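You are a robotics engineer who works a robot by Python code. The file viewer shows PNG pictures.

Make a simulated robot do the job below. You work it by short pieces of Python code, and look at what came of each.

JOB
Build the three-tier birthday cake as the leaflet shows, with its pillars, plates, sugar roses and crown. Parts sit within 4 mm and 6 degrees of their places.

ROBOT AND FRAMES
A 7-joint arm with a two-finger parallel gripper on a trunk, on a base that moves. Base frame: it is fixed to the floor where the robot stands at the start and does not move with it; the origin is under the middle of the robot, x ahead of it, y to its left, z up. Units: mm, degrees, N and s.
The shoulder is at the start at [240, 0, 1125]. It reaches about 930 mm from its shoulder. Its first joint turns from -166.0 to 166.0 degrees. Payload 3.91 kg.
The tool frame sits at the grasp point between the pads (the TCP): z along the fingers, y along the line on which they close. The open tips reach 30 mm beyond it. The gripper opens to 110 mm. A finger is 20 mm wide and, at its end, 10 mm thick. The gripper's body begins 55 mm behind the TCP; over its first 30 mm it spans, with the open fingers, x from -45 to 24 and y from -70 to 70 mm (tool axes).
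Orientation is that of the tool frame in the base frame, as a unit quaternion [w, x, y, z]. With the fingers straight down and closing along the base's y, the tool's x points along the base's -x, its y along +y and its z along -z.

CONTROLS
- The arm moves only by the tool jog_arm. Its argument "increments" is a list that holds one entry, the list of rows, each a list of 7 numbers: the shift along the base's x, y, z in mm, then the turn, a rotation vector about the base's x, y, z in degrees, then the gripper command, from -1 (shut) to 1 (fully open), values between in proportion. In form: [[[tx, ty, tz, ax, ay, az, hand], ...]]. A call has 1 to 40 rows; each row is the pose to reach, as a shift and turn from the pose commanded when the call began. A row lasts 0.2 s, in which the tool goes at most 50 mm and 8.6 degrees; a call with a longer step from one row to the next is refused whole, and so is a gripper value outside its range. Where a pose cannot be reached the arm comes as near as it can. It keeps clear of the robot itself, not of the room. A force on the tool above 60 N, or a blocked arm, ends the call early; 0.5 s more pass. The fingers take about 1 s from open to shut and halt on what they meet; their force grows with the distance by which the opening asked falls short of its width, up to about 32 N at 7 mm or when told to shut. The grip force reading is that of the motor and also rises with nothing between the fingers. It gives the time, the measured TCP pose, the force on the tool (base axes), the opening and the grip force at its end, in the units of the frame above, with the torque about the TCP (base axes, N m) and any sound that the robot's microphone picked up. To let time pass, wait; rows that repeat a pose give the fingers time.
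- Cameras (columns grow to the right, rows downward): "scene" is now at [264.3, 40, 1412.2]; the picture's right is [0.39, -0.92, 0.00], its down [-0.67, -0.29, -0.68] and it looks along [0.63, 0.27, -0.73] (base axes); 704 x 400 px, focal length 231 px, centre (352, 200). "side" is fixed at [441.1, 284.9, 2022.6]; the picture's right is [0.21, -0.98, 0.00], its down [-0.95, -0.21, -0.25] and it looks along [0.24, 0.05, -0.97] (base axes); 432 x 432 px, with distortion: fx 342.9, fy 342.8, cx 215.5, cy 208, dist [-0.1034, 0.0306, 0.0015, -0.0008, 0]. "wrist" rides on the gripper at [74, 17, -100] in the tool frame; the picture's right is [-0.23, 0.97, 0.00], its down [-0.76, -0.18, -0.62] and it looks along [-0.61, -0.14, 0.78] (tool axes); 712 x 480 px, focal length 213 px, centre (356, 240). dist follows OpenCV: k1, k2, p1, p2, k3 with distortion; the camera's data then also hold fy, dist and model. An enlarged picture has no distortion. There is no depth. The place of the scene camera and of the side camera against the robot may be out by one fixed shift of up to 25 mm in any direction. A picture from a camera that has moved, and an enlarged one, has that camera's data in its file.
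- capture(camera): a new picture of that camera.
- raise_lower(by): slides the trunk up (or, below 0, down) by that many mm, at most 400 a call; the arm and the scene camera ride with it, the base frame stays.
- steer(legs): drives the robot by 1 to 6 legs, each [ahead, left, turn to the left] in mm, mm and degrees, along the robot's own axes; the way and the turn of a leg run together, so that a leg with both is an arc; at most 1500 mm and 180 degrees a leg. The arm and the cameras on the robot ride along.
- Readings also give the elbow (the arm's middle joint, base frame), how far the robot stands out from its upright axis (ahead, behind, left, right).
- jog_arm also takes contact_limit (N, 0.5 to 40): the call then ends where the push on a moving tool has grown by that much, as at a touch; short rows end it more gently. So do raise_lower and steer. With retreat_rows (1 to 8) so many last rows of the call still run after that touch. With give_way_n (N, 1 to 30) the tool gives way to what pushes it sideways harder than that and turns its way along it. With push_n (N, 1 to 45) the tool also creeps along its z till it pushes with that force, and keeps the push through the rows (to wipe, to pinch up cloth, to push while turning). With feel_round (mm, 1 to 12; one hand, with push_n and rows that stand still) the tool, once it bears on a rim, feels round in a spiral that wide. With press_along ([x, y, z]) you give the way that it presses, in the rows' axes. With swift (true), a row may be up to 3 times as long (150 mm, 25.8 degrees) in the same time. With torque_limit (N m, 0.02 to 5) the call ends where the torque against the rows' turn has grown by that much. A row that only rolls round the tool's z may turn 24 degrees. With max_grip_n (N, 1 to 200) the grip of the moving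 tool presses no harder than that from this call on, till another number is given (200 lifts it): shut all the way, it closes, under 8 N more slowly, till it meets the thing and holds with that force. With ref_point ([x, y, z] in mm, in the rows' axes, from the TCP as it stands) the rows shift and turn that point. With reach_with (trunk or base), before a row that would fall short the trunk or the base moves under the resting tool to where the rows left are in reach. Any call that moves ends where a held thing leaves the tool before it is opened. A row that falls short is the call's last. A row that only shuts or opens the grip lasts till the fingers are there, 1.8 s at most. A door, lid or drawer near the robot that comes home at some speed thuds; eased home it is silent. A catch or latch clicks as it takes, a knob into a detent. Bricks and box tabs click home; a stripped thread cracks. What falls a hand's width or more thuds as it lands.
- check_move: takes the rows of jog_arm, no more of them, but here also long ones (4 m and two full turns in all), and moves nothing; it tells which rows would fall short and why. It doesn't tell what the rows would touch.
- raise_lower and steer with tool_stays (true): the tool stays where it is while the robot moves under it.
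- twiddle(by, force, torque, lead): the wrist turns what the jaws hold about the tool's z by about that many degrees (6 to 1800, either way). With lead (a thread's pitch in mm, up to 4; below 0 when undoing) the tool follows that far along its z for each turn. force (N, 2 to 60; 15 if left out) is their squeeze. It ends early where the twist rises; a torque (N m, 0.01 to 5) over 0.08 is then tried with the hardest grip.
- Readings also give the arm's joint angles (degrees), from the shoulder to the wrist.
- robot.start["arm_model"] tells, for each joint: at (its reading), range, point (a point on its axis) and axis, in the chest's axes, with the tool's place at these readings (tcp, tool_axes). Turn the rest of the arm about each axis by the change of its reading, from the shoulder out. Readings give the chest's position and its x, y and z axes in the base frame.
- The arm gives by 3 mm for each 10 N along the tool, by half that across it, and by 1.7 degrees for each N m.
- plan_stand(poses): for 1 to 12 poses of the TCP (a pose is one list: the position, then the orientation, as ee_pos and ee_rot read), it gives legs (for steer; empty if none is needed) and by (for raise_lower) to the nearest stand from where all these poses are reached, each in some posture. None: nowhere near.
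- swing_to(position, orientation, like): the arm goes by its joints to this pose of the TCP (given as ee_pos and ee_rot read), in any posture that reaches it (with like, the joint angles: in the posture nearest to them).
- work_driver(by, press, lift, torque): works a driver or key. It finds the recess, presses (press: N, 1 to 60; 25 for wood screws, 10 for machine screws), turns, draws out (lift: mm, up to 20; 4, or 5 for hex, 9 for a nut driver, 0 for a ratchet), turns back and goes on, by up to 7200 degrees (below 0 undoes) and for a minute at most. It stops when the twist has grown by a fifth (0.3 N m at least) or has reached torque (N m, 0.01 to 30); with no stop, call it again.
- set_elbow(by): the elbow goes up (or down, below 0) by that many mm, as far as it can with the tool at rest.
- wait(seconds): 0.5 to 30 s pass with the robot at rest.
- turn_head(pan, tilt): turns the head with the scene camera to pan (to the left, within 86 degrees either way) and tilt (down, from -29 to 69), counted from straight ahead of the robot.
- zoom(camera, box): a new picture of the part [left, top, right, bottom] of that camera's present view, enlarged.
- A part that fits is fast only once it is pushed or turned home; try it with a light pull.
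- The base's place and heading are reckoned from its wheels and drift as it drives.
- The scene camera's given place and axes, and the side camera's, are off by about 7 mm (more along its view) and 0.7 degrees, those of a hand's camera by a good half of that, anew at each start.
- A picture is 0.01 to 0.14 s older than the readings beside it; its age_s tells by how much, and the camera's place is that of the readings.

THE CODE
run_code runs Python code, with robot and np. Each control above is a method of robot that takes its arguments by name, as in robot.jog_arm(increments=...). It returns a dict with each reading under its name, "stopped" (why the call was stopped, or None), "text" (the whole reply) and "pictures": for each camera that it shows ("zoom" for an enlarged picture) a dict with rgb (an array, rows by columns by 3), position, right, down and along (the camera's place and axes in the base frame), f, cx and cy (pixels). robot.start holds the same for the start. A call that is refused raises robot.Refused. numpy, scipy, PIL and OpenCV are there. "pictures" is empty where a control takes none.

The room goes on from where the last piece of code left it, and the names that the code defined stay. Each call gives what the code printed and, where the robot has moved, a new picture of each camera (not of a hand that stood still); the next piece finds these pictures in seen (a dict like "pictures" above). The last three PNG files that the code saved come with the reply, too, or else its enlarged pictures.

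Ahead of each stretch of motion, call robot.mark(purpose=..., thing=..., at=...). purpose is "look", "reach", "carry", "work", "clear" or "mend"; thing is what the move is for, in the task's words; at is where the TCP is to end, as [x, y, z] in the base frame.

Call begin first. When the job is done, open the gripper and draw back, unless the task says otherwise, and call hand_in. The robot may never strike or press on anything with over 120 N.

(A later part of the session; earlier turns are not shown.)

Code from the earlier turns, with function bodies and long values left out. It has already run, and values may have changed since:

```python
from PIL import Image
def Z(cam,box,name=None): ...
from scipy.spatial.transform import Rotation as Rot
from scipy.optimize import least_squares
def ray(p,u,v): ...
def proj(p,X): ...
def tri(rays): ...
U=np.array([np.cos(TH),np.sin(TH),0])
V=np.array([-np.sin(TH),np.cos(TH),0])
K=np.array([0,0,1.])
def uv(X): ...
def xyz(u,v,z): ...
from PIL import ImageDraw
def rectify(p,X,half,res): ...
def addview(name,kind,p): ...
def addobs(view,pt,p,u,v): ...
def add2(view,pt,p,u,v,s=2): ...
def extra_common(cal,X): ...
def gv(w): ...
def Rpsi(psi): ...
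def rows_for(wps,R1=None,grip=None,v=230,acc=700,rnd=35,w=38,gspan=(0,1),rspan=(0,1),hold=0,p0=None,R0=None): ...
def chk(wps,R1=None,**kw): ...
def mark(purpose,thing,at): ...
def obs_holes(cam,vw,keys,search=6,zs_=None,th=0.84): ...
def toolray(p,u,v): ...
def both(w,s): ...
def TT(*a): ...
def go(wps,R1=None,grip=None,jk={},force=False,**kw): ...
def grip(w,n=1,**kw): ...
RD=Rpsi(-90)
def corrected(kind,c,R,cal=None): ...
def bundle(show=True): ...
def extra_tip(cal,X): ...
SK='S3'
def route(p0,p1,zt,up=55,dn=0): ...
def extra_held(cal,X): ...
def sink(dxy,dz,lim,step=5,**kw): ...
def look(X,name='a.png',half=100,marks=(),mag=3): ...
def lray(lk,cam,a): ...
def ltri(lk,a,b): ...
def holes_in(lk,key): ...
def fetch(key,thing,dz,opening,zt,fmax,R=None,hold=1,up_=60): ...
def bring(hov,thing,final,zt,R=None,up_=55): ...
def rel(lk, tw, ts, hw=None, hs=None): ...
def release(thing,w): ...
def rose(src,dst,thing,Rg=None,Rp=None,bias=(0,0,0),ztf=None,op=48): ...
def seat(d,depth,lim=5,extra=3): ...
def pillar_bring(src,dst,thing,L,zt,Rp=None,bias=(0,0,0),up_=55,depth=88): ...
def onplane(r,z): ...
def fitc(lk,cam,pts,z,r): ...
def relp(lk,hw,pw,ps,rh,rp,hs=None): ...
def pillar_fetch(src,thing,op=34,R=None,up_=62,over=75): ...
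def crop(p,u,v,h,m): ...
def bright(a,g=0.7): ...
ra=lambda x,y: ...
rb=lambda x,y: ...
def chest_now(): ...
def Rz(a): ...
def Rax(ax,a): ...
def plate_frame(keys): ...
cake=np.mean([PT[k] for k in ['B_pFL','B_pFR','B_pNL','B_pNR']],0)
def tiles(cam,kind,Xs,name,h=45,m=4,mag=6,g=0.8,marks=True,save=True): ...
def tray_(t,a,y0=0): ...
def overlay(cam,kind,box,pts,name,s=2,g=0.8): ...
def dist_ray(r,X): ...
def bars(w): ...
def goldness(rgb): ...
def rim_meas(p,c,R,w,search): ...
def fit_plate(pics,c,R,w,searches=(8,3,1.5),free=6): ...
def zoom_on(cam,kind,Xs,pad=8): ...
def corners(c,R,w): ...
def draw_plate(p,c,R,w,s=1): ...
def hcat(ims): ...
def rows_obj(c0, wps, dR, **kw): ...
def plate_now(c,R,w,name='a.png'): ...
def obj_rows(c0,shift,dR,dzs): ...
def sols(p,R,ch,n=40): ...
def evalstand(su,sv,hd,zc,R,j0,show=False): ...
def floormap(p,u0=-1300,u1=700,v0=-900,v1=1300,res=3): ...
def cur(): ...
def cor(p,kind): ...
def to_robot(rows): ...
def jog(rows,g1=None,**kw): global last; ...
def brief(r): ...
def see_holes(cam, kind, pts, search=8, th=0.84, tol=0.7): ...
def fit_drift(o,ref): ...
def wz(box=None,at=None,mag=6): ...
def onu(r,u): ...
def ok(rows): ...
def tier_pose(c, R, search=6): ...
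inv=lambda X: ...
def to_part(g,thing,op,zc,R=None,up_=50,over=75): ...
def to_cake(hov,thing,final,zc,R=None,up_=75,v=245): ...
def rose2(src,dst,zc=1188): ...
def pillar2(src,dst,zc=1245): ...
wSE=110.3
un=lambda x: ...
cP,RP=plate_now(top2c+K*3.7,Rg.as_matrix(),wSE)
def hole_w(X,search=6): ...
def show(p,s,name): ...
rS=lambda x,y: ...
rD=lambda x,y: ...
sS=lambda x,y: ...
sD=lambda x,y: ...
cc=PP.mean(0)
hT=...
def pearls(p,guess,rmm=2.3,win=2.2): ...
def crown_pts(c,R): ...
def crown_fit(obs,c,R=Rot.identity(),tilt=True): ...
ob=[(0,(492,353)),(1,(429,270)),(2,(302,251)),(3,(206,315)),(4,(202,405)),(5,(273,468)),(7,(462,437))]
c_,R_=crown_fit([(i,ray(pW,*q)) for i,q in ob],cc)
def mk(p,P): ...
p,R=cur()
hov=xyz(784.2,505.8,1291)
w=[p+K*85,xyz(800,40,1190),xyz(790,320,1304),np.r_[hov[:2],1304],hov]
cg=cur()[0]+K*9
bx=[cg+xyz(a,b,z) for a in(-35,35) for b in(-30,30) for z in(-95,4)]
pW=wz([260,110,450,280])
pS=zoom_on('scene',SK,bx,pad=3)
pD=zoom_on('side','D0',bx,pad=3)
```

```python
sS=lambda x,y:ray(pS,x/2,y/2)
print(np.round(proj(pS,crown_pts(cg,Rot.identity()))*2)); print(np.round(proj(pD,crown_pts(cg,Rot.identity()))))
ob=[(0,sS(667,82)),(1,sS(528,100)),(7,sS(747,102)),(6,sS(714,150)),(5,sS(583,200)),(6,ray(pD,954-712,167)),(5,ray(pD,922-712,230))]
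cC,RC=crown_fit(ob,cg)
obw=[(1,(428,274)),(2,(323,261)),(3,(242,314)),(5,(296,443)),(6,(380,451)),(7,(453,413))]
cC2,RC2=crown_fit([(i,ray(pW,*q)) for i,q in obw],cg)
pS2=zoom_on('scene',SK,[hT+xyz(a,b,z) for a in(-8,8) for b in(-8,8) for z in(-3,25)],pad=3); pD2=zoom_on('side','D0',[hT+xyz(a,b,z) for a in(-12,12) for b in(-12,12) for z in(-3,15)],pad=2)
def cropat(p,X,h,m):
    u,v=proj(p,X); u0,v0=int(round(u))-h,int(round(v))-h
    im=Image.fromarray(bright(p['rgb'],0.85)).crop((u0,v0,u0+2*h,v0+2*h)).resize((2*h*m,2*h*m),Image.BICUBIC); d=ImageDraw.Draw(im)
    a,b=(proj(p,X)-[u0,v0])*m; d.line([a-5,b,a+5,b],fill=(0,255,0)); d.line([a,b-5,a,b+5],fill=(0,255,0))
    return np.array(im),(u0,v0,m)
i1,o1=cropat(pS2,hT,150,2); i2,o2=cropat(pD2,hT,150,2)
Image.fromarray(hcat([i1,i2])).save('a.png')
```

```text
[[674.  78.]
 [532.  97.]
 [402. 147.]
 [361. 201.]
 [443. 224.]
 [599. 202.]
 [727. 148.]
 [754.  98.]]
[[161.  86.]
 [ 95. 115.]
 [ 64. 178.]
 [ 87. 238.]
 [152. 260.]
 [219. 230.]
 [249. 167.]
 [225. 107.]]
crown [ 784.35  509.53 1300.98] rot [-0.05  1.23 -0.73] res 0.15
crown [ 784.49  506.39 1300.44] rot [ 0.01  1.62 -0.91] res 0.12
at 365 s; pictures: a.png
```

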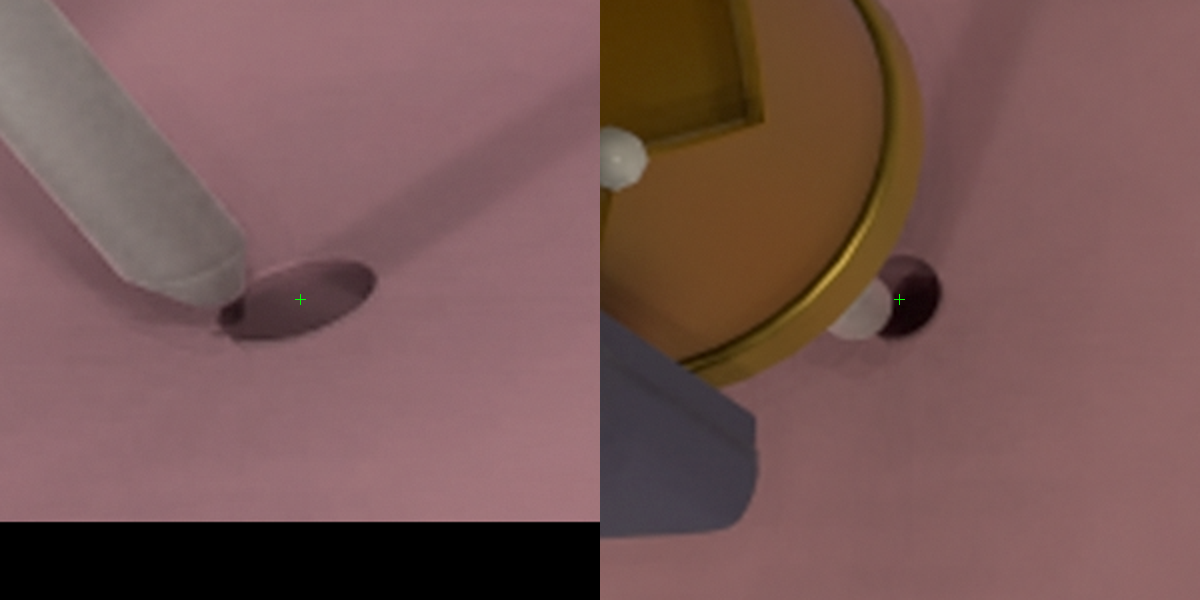

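```python
r1=lambda x,y:ray(pS2,o1[0]+x/2,o1[1]+y/2); r2_=lambda x,y:ray(pD2,o2[0]+(x-600)/2,o2[1]+y/2)
Hh,e=tri([r1(297,300),r2_(900,297)]); print(uv(Hh),e)
Tp,e=tri([r1(184,260),r2_(857,307)]); print(uv(Tp),e,'rel',uv(Tp-Hh))
ax=RC.apply([0,0,-1]); L=(cC[2]-Tp[2]); print('by pearls',uv(cC+ax*L-Hh),L)
print('tool rot',uv(np.degrees((cur()[1]*RD.inv()).as_rotvec())))
Image.new('RGB',(8,8)).save('a.png')
```

```text
[ 784.69  507.68 1212.62] [np.float64(0.12434092176573917), np.float64(0.12434092176562554)]
[ 782.54  509.59 1216.71] [np.float64(0.13845275392352357), np.float64(0.13845275392333348)] rel [-2.15  1.91  4.1 ]
by pearls [-2.14  1.78  4.12] 84.26704304745408
tool rot [ 0.05 -0.25 -0.51]
at 365 s; pictures: a.png
```

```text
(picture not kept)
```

```python
dR=Rot.from_rotvec(np.radians(-V*1.3+K*0.4))
rows=obj_rows(Tp,xyz(2.15,-1.9,0),dR,[0,0.5]); print(np.round(rows,2))
jog(rows)
def closeups():
    global pS2,pD2,o1,o2
    pS2=zoom_on('scene',SK,[hT+xyz(a,b,z) for a in(-8,8) for b in(-8,8) for z in(-3,25)],pad=3); pD2=zoom_on('side','D0',[hT+xyz(a,b,z) for a in(-12,12) for b in(-12,12) for z in(-3,15)],pad=2)
    i1,o1=cropat(pS2,hT,150,2); i2,o2=cropat(pD2,hT,150,2); Image.fromarray(hcat([i1,i2])).save('a.png')
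closeups()
```

```text
[[ 0.96 -1.7   0.01  0.36 -1.25  0.4  -1.  ]
 [ 0.96 -1.7  -0.49  0.36 -1.25  0.4  -1.  ]]
t 365.7 uvz [ 785.15  504.76 1291.2 ] F [-0.3, -0.8, -0.4] T [-0.01, 0.02, 0.0] open 51.1 9.4 j [-17, 122, -74, 77, -62, 110, -2] STOP:
at 366 s; pictures: scene, wrist, side, a.png
```

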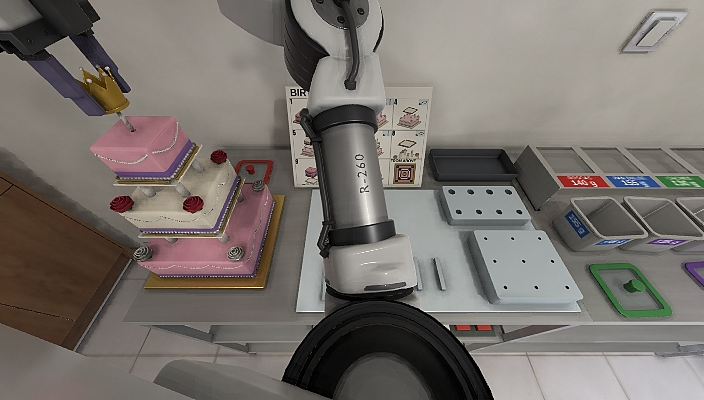

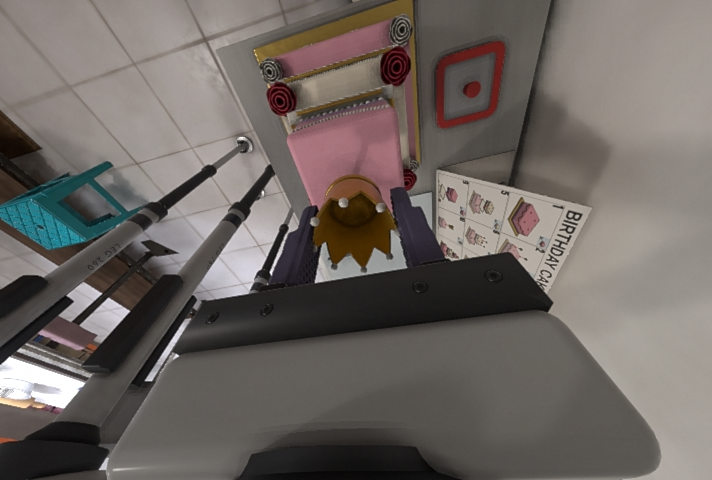

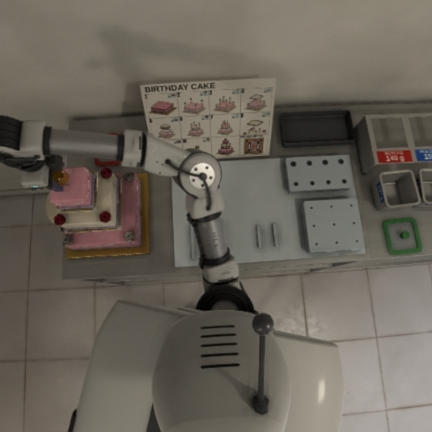

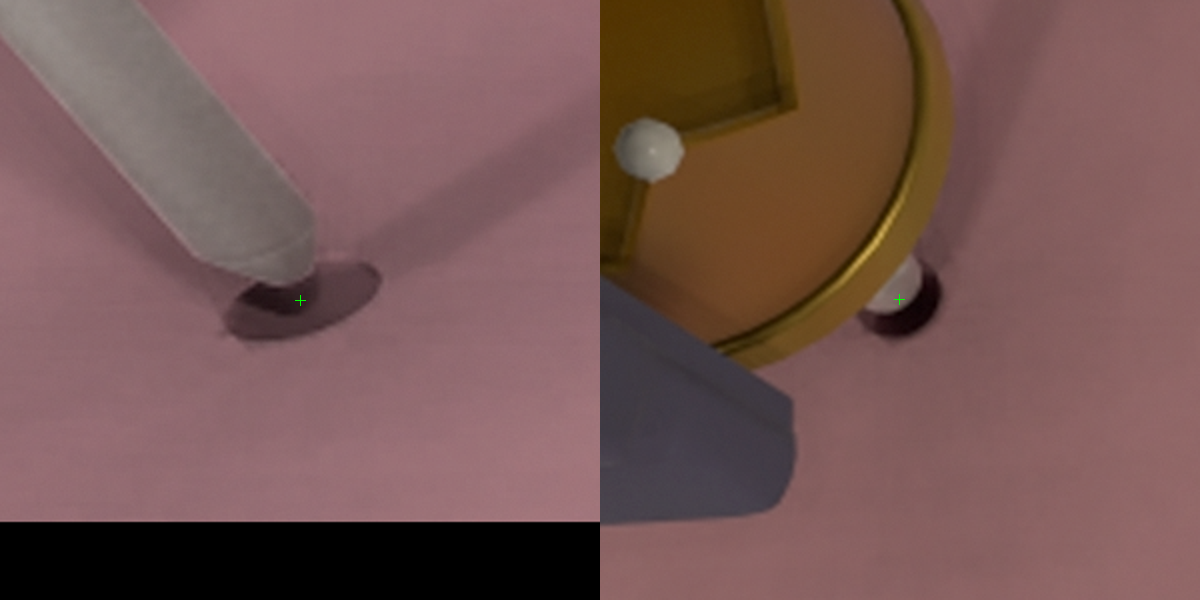

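```python
Hh,e=tri([r1(303,301),r2_(900,297)]); Tp,e=tri([r1(254,236),r2_(888,281)]); d=uv(Tp-Hh); print('rel',d,e)
if np.hypot(d[0],d[1])<1.3:
    s=xyz(-d[0],-d[1],0)*0.7; tot=d[2]+38.9
    rows=[[float(s[0]),float(s[1]),float(-z),0,0,0,-1] for z in [2,4.5,7.5,12,17,22,27,32,36.5,40.5,tot+0.5,tot+3]]
    z0=cur()[0][2]
    if ok(rows): r=jog(rows,contact_limit=4); print('went',z0-cur()[0][2],'expected',tot)
    cg=cur()[0]+K*9; bx=[cg+xyz(a,b,z) for a in(-35,35) for b in(-30,30) for z in(-55,4)]
    pS=zoom_on('scene',SK,bx,pad=3); pD=zoom_on('side','D0',bx,pad=3)
    Image.fromarray(bright(pS['rgb'],0.75)).resize((1408,800),Image.BICUBIC).save('a.png'); Image.fromarray(bright(pD['rgb'],0.75)).save('b.png')
```

```text
rel [-0.1  -0.7   4.34] [np.float64(0.1539981355862315), np.float64(0.15399813558625758)]
t 368.7 uvz [ 784.26  506.04 1250.3 ] F [-0.2, -1.0, 0.4] T [-0.01, 0.0, 0.0] open 51.1 9.8 j [-15, 120, -76, 83, -63, 106, 0] STOP: stopped in row 12: the force on the tool changed by as much 
went 40.90000000000009 expected 43.24095040163311
at 369 s; pictures: scene, wrist, side, a.png, b.png
```

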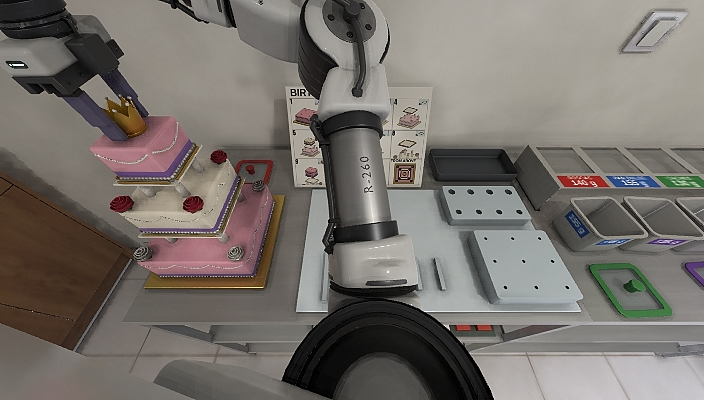

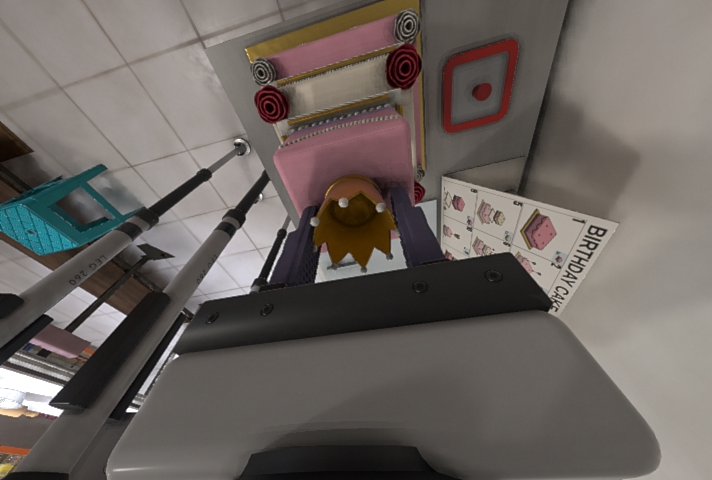

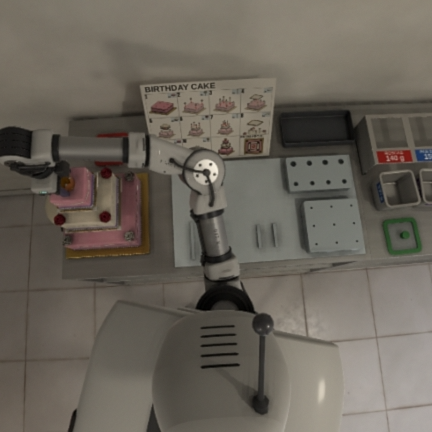

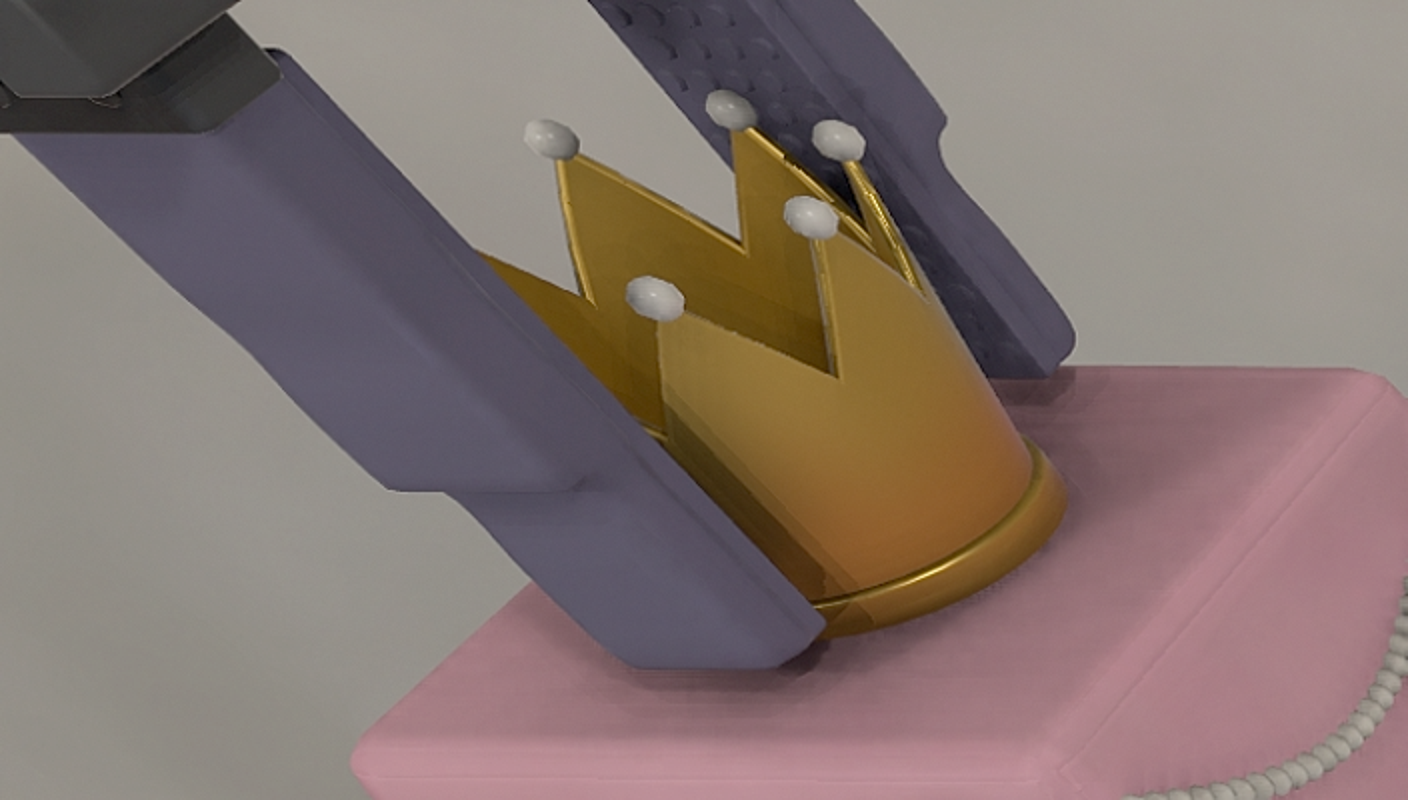

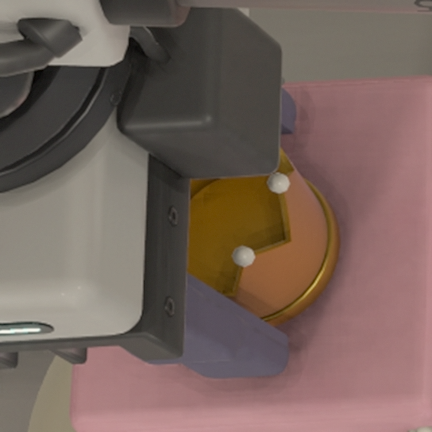

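```python
ob=[(0,sS(731,110)),(1,sS(552,139)),(7,sS(839,140)),(6,sS(811,217)),(5,sS(656,298)),(6,ray(pD,279,182)),(5,ray(pD,243,256))]
cC,RC=crown_fit(ob,cg); print('over top',cC[2]-hT[2],'in block',cc[2]-911.8)
Image.new('RGB',(8,8)).save('a.png')
```

```text
crown [ 784.51  508.09 1258.84] rot [-0.1   0.02 -0.27] res 0.15
over top 46.135455460370395 in block 45.41406173666701
at 369 s; pictures: a.png
```

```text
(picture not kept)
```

```python
release('crown',80)
p,R=cur(); end=xyz(780,150,1260); mark('clear','crown',end)
w=[np.r_[p[:2],1305],xyz(785,400,1305),end]
go(w,RD,110,v=220,acc=380,rnd=[10,60],gspan=(0.3,0.9),hold=1)
bx=[xyz(784+a,507+b,z) for a,b,z in [(-125,-125,860),(-125,125,860),(125,-125,860),(125,125,860),(-50,50,1215),(50,50,1215),(0,30,1265),(30,0,1265),(-80,80,1110)]]
pS=zoom_on('scene',SK,bx,pad=3); pD=zoom_on('side','D0',bx,pad=3)
Image.fromarray(bright(pS['rgb'],0.85)).resize((1408,800),Image.BICUBIC).save('a.png'); Image.fromarray(bright(pD['rgb'],0.8)).resize((864,864),Image.BICUBIC).save('b.png')
pL=Z('scene',[282,82,438,192]); Image.fromarray(pL['rgb']).resize((1408,800),Image.BICUBIC).save('c.png')
```

```text
t 369.4 uvz [ 785.8   504.89 1249.8 ] F [0.0, -0.4, 0.7] T [-0.02, 0.02, 0.01] open 80.0 0.0 j [-15, 120, -76, 83, -63, 106, 0] STOP: 
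    ['mean force: [0.08, 0.4, -0.03]']
t 372.4 uvz [ 779.6   149.79 1260.1 ] F [1.0, 0.3, -0.8] T [0.02, 0.01, 0.0] open 110.0 0.1 j [44, 110, -51, 113, -54, 114, -21] STOP:
at 372 s; pictures: scene, wrist, side, a.png, b.png, c.png
```

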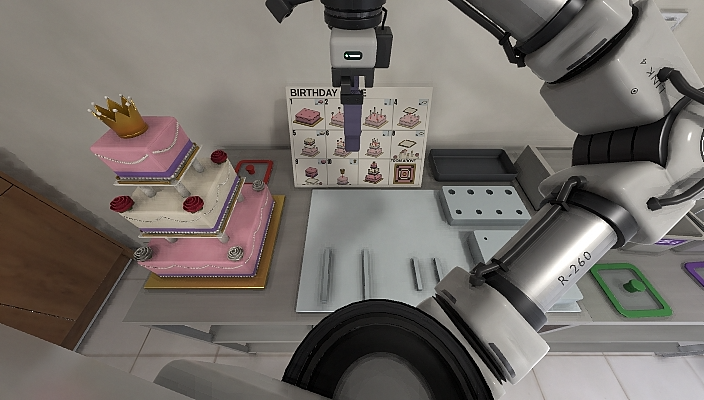

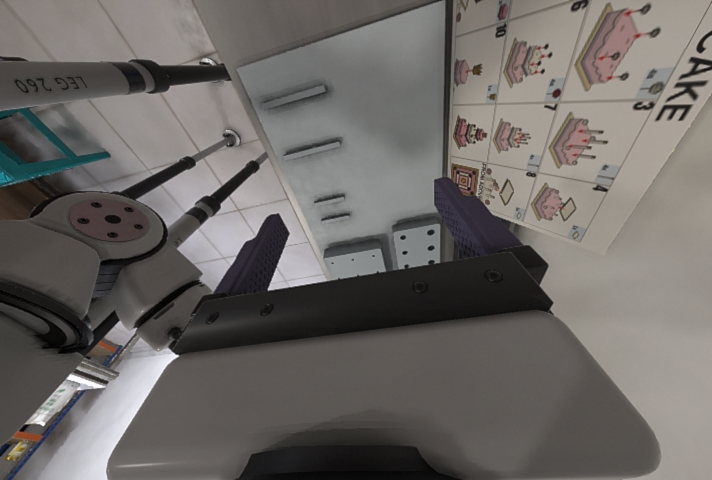

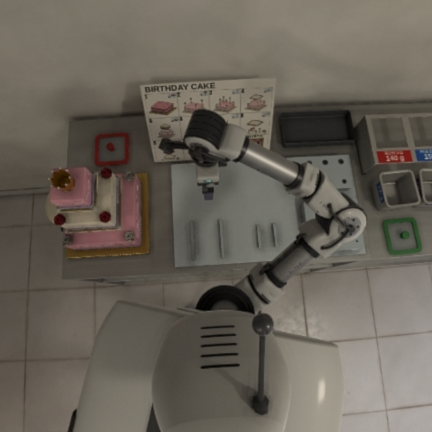

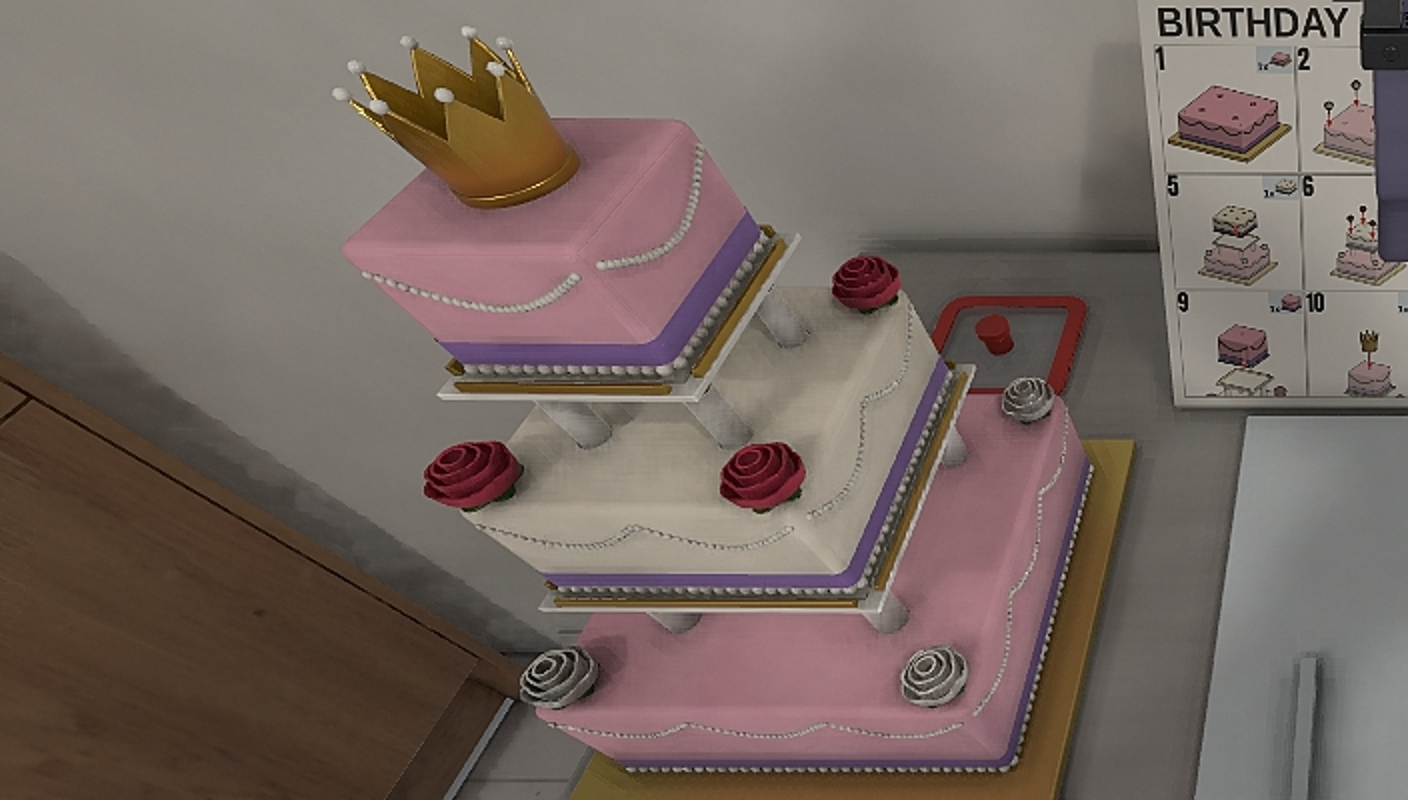

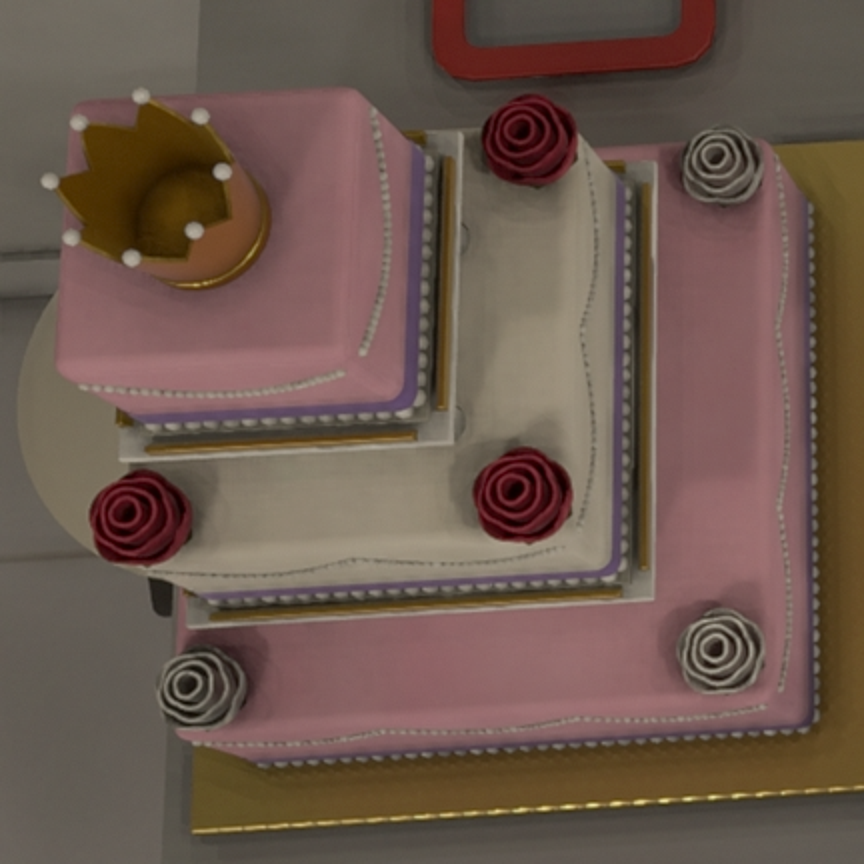

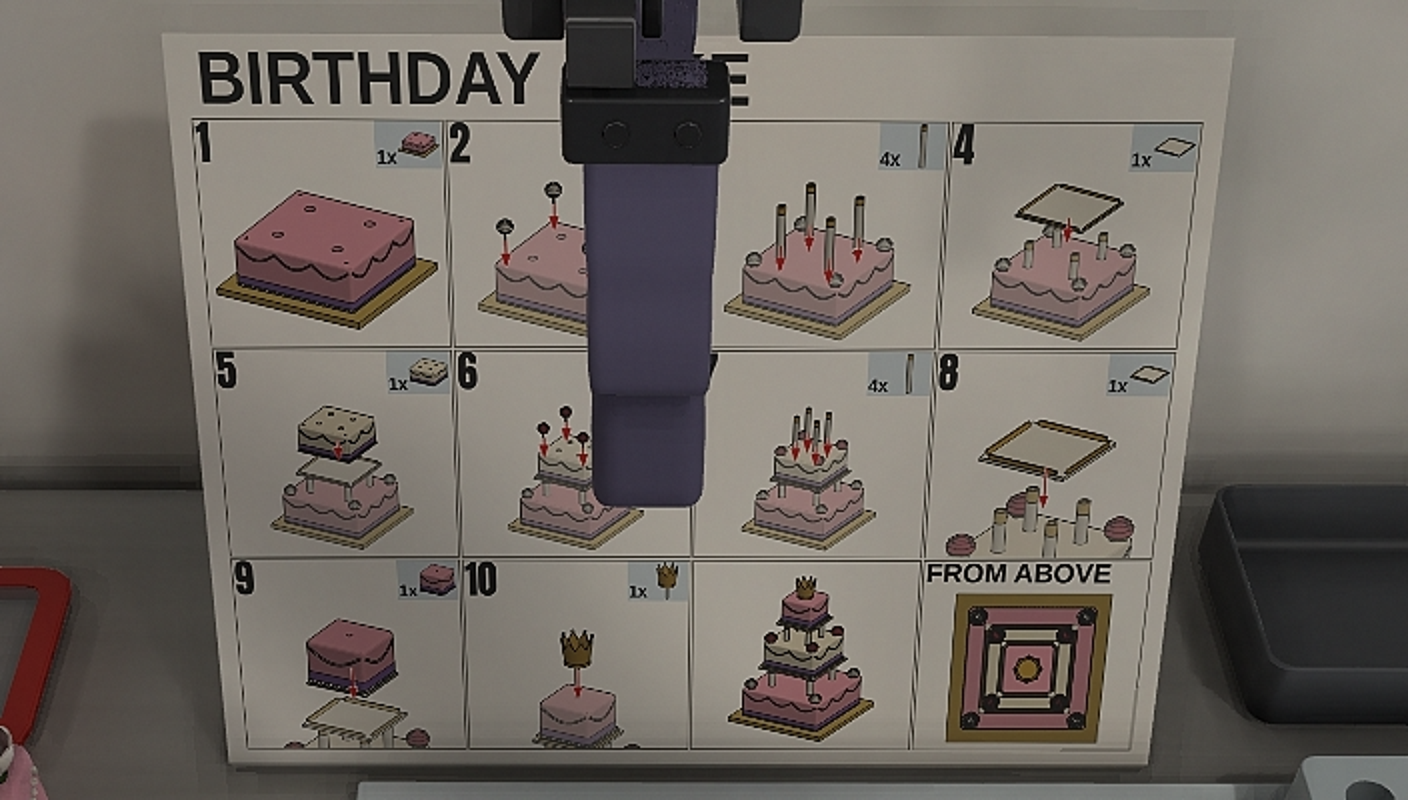

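```python
ps=[(469,32),(408,42),(355,66),(341,94),(378,106),(444,95),(496,69),(504,43)]
pd_=[(141,96),(79,123),(49,181),(71,238),(131,258),(194,230),(222,171),(200,116)]
ob=[(i,ray(pS,q[0]/2,q[1]/2)) for i,q in enumerate(ps)]+[(i,ray(pD,q[0]/2,q[1]/2)) for i,q in enumerate(pd_)]
cC,RC=crown_fit(ob,cC); print('over top',cC[2]-hT[2],'cake centre',uv(np.r_[cake[:2],0]))
cP2,RP2=plate_now(cP,RP,wSE)
```

```text
crown [ 785.24  508.14 1258.99] rot [ 0.53  0.2  -0.16] res 0.22
over top 46.28537865001863 cake centre [784.06 507.11   0.  ]
n [[1, 1, 24, 24]] rms 0.02 c [ 780.51  503.64 1145.61] yaw -0.65 normal tilt u,v [-0.12  0.13]
n [[1, 1, 24, 24], [1, 1, 24, 9]] rms 0.04 c [ 784.31  507.67 1141.52] yaw -0.66 normal tilt u,v [-0.24  0.26]
at 372 s; pictures: a.png
```

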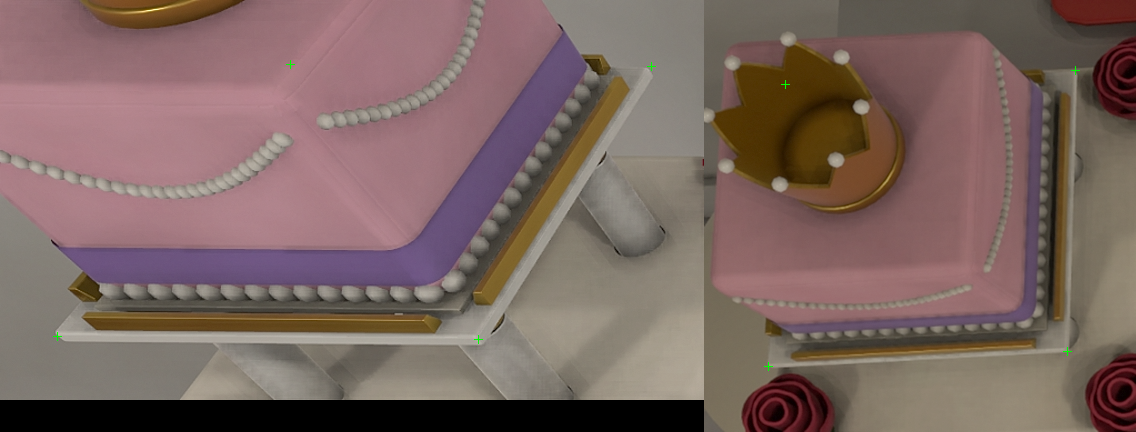

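Request:
hand_in()

```text
Handed in.
```

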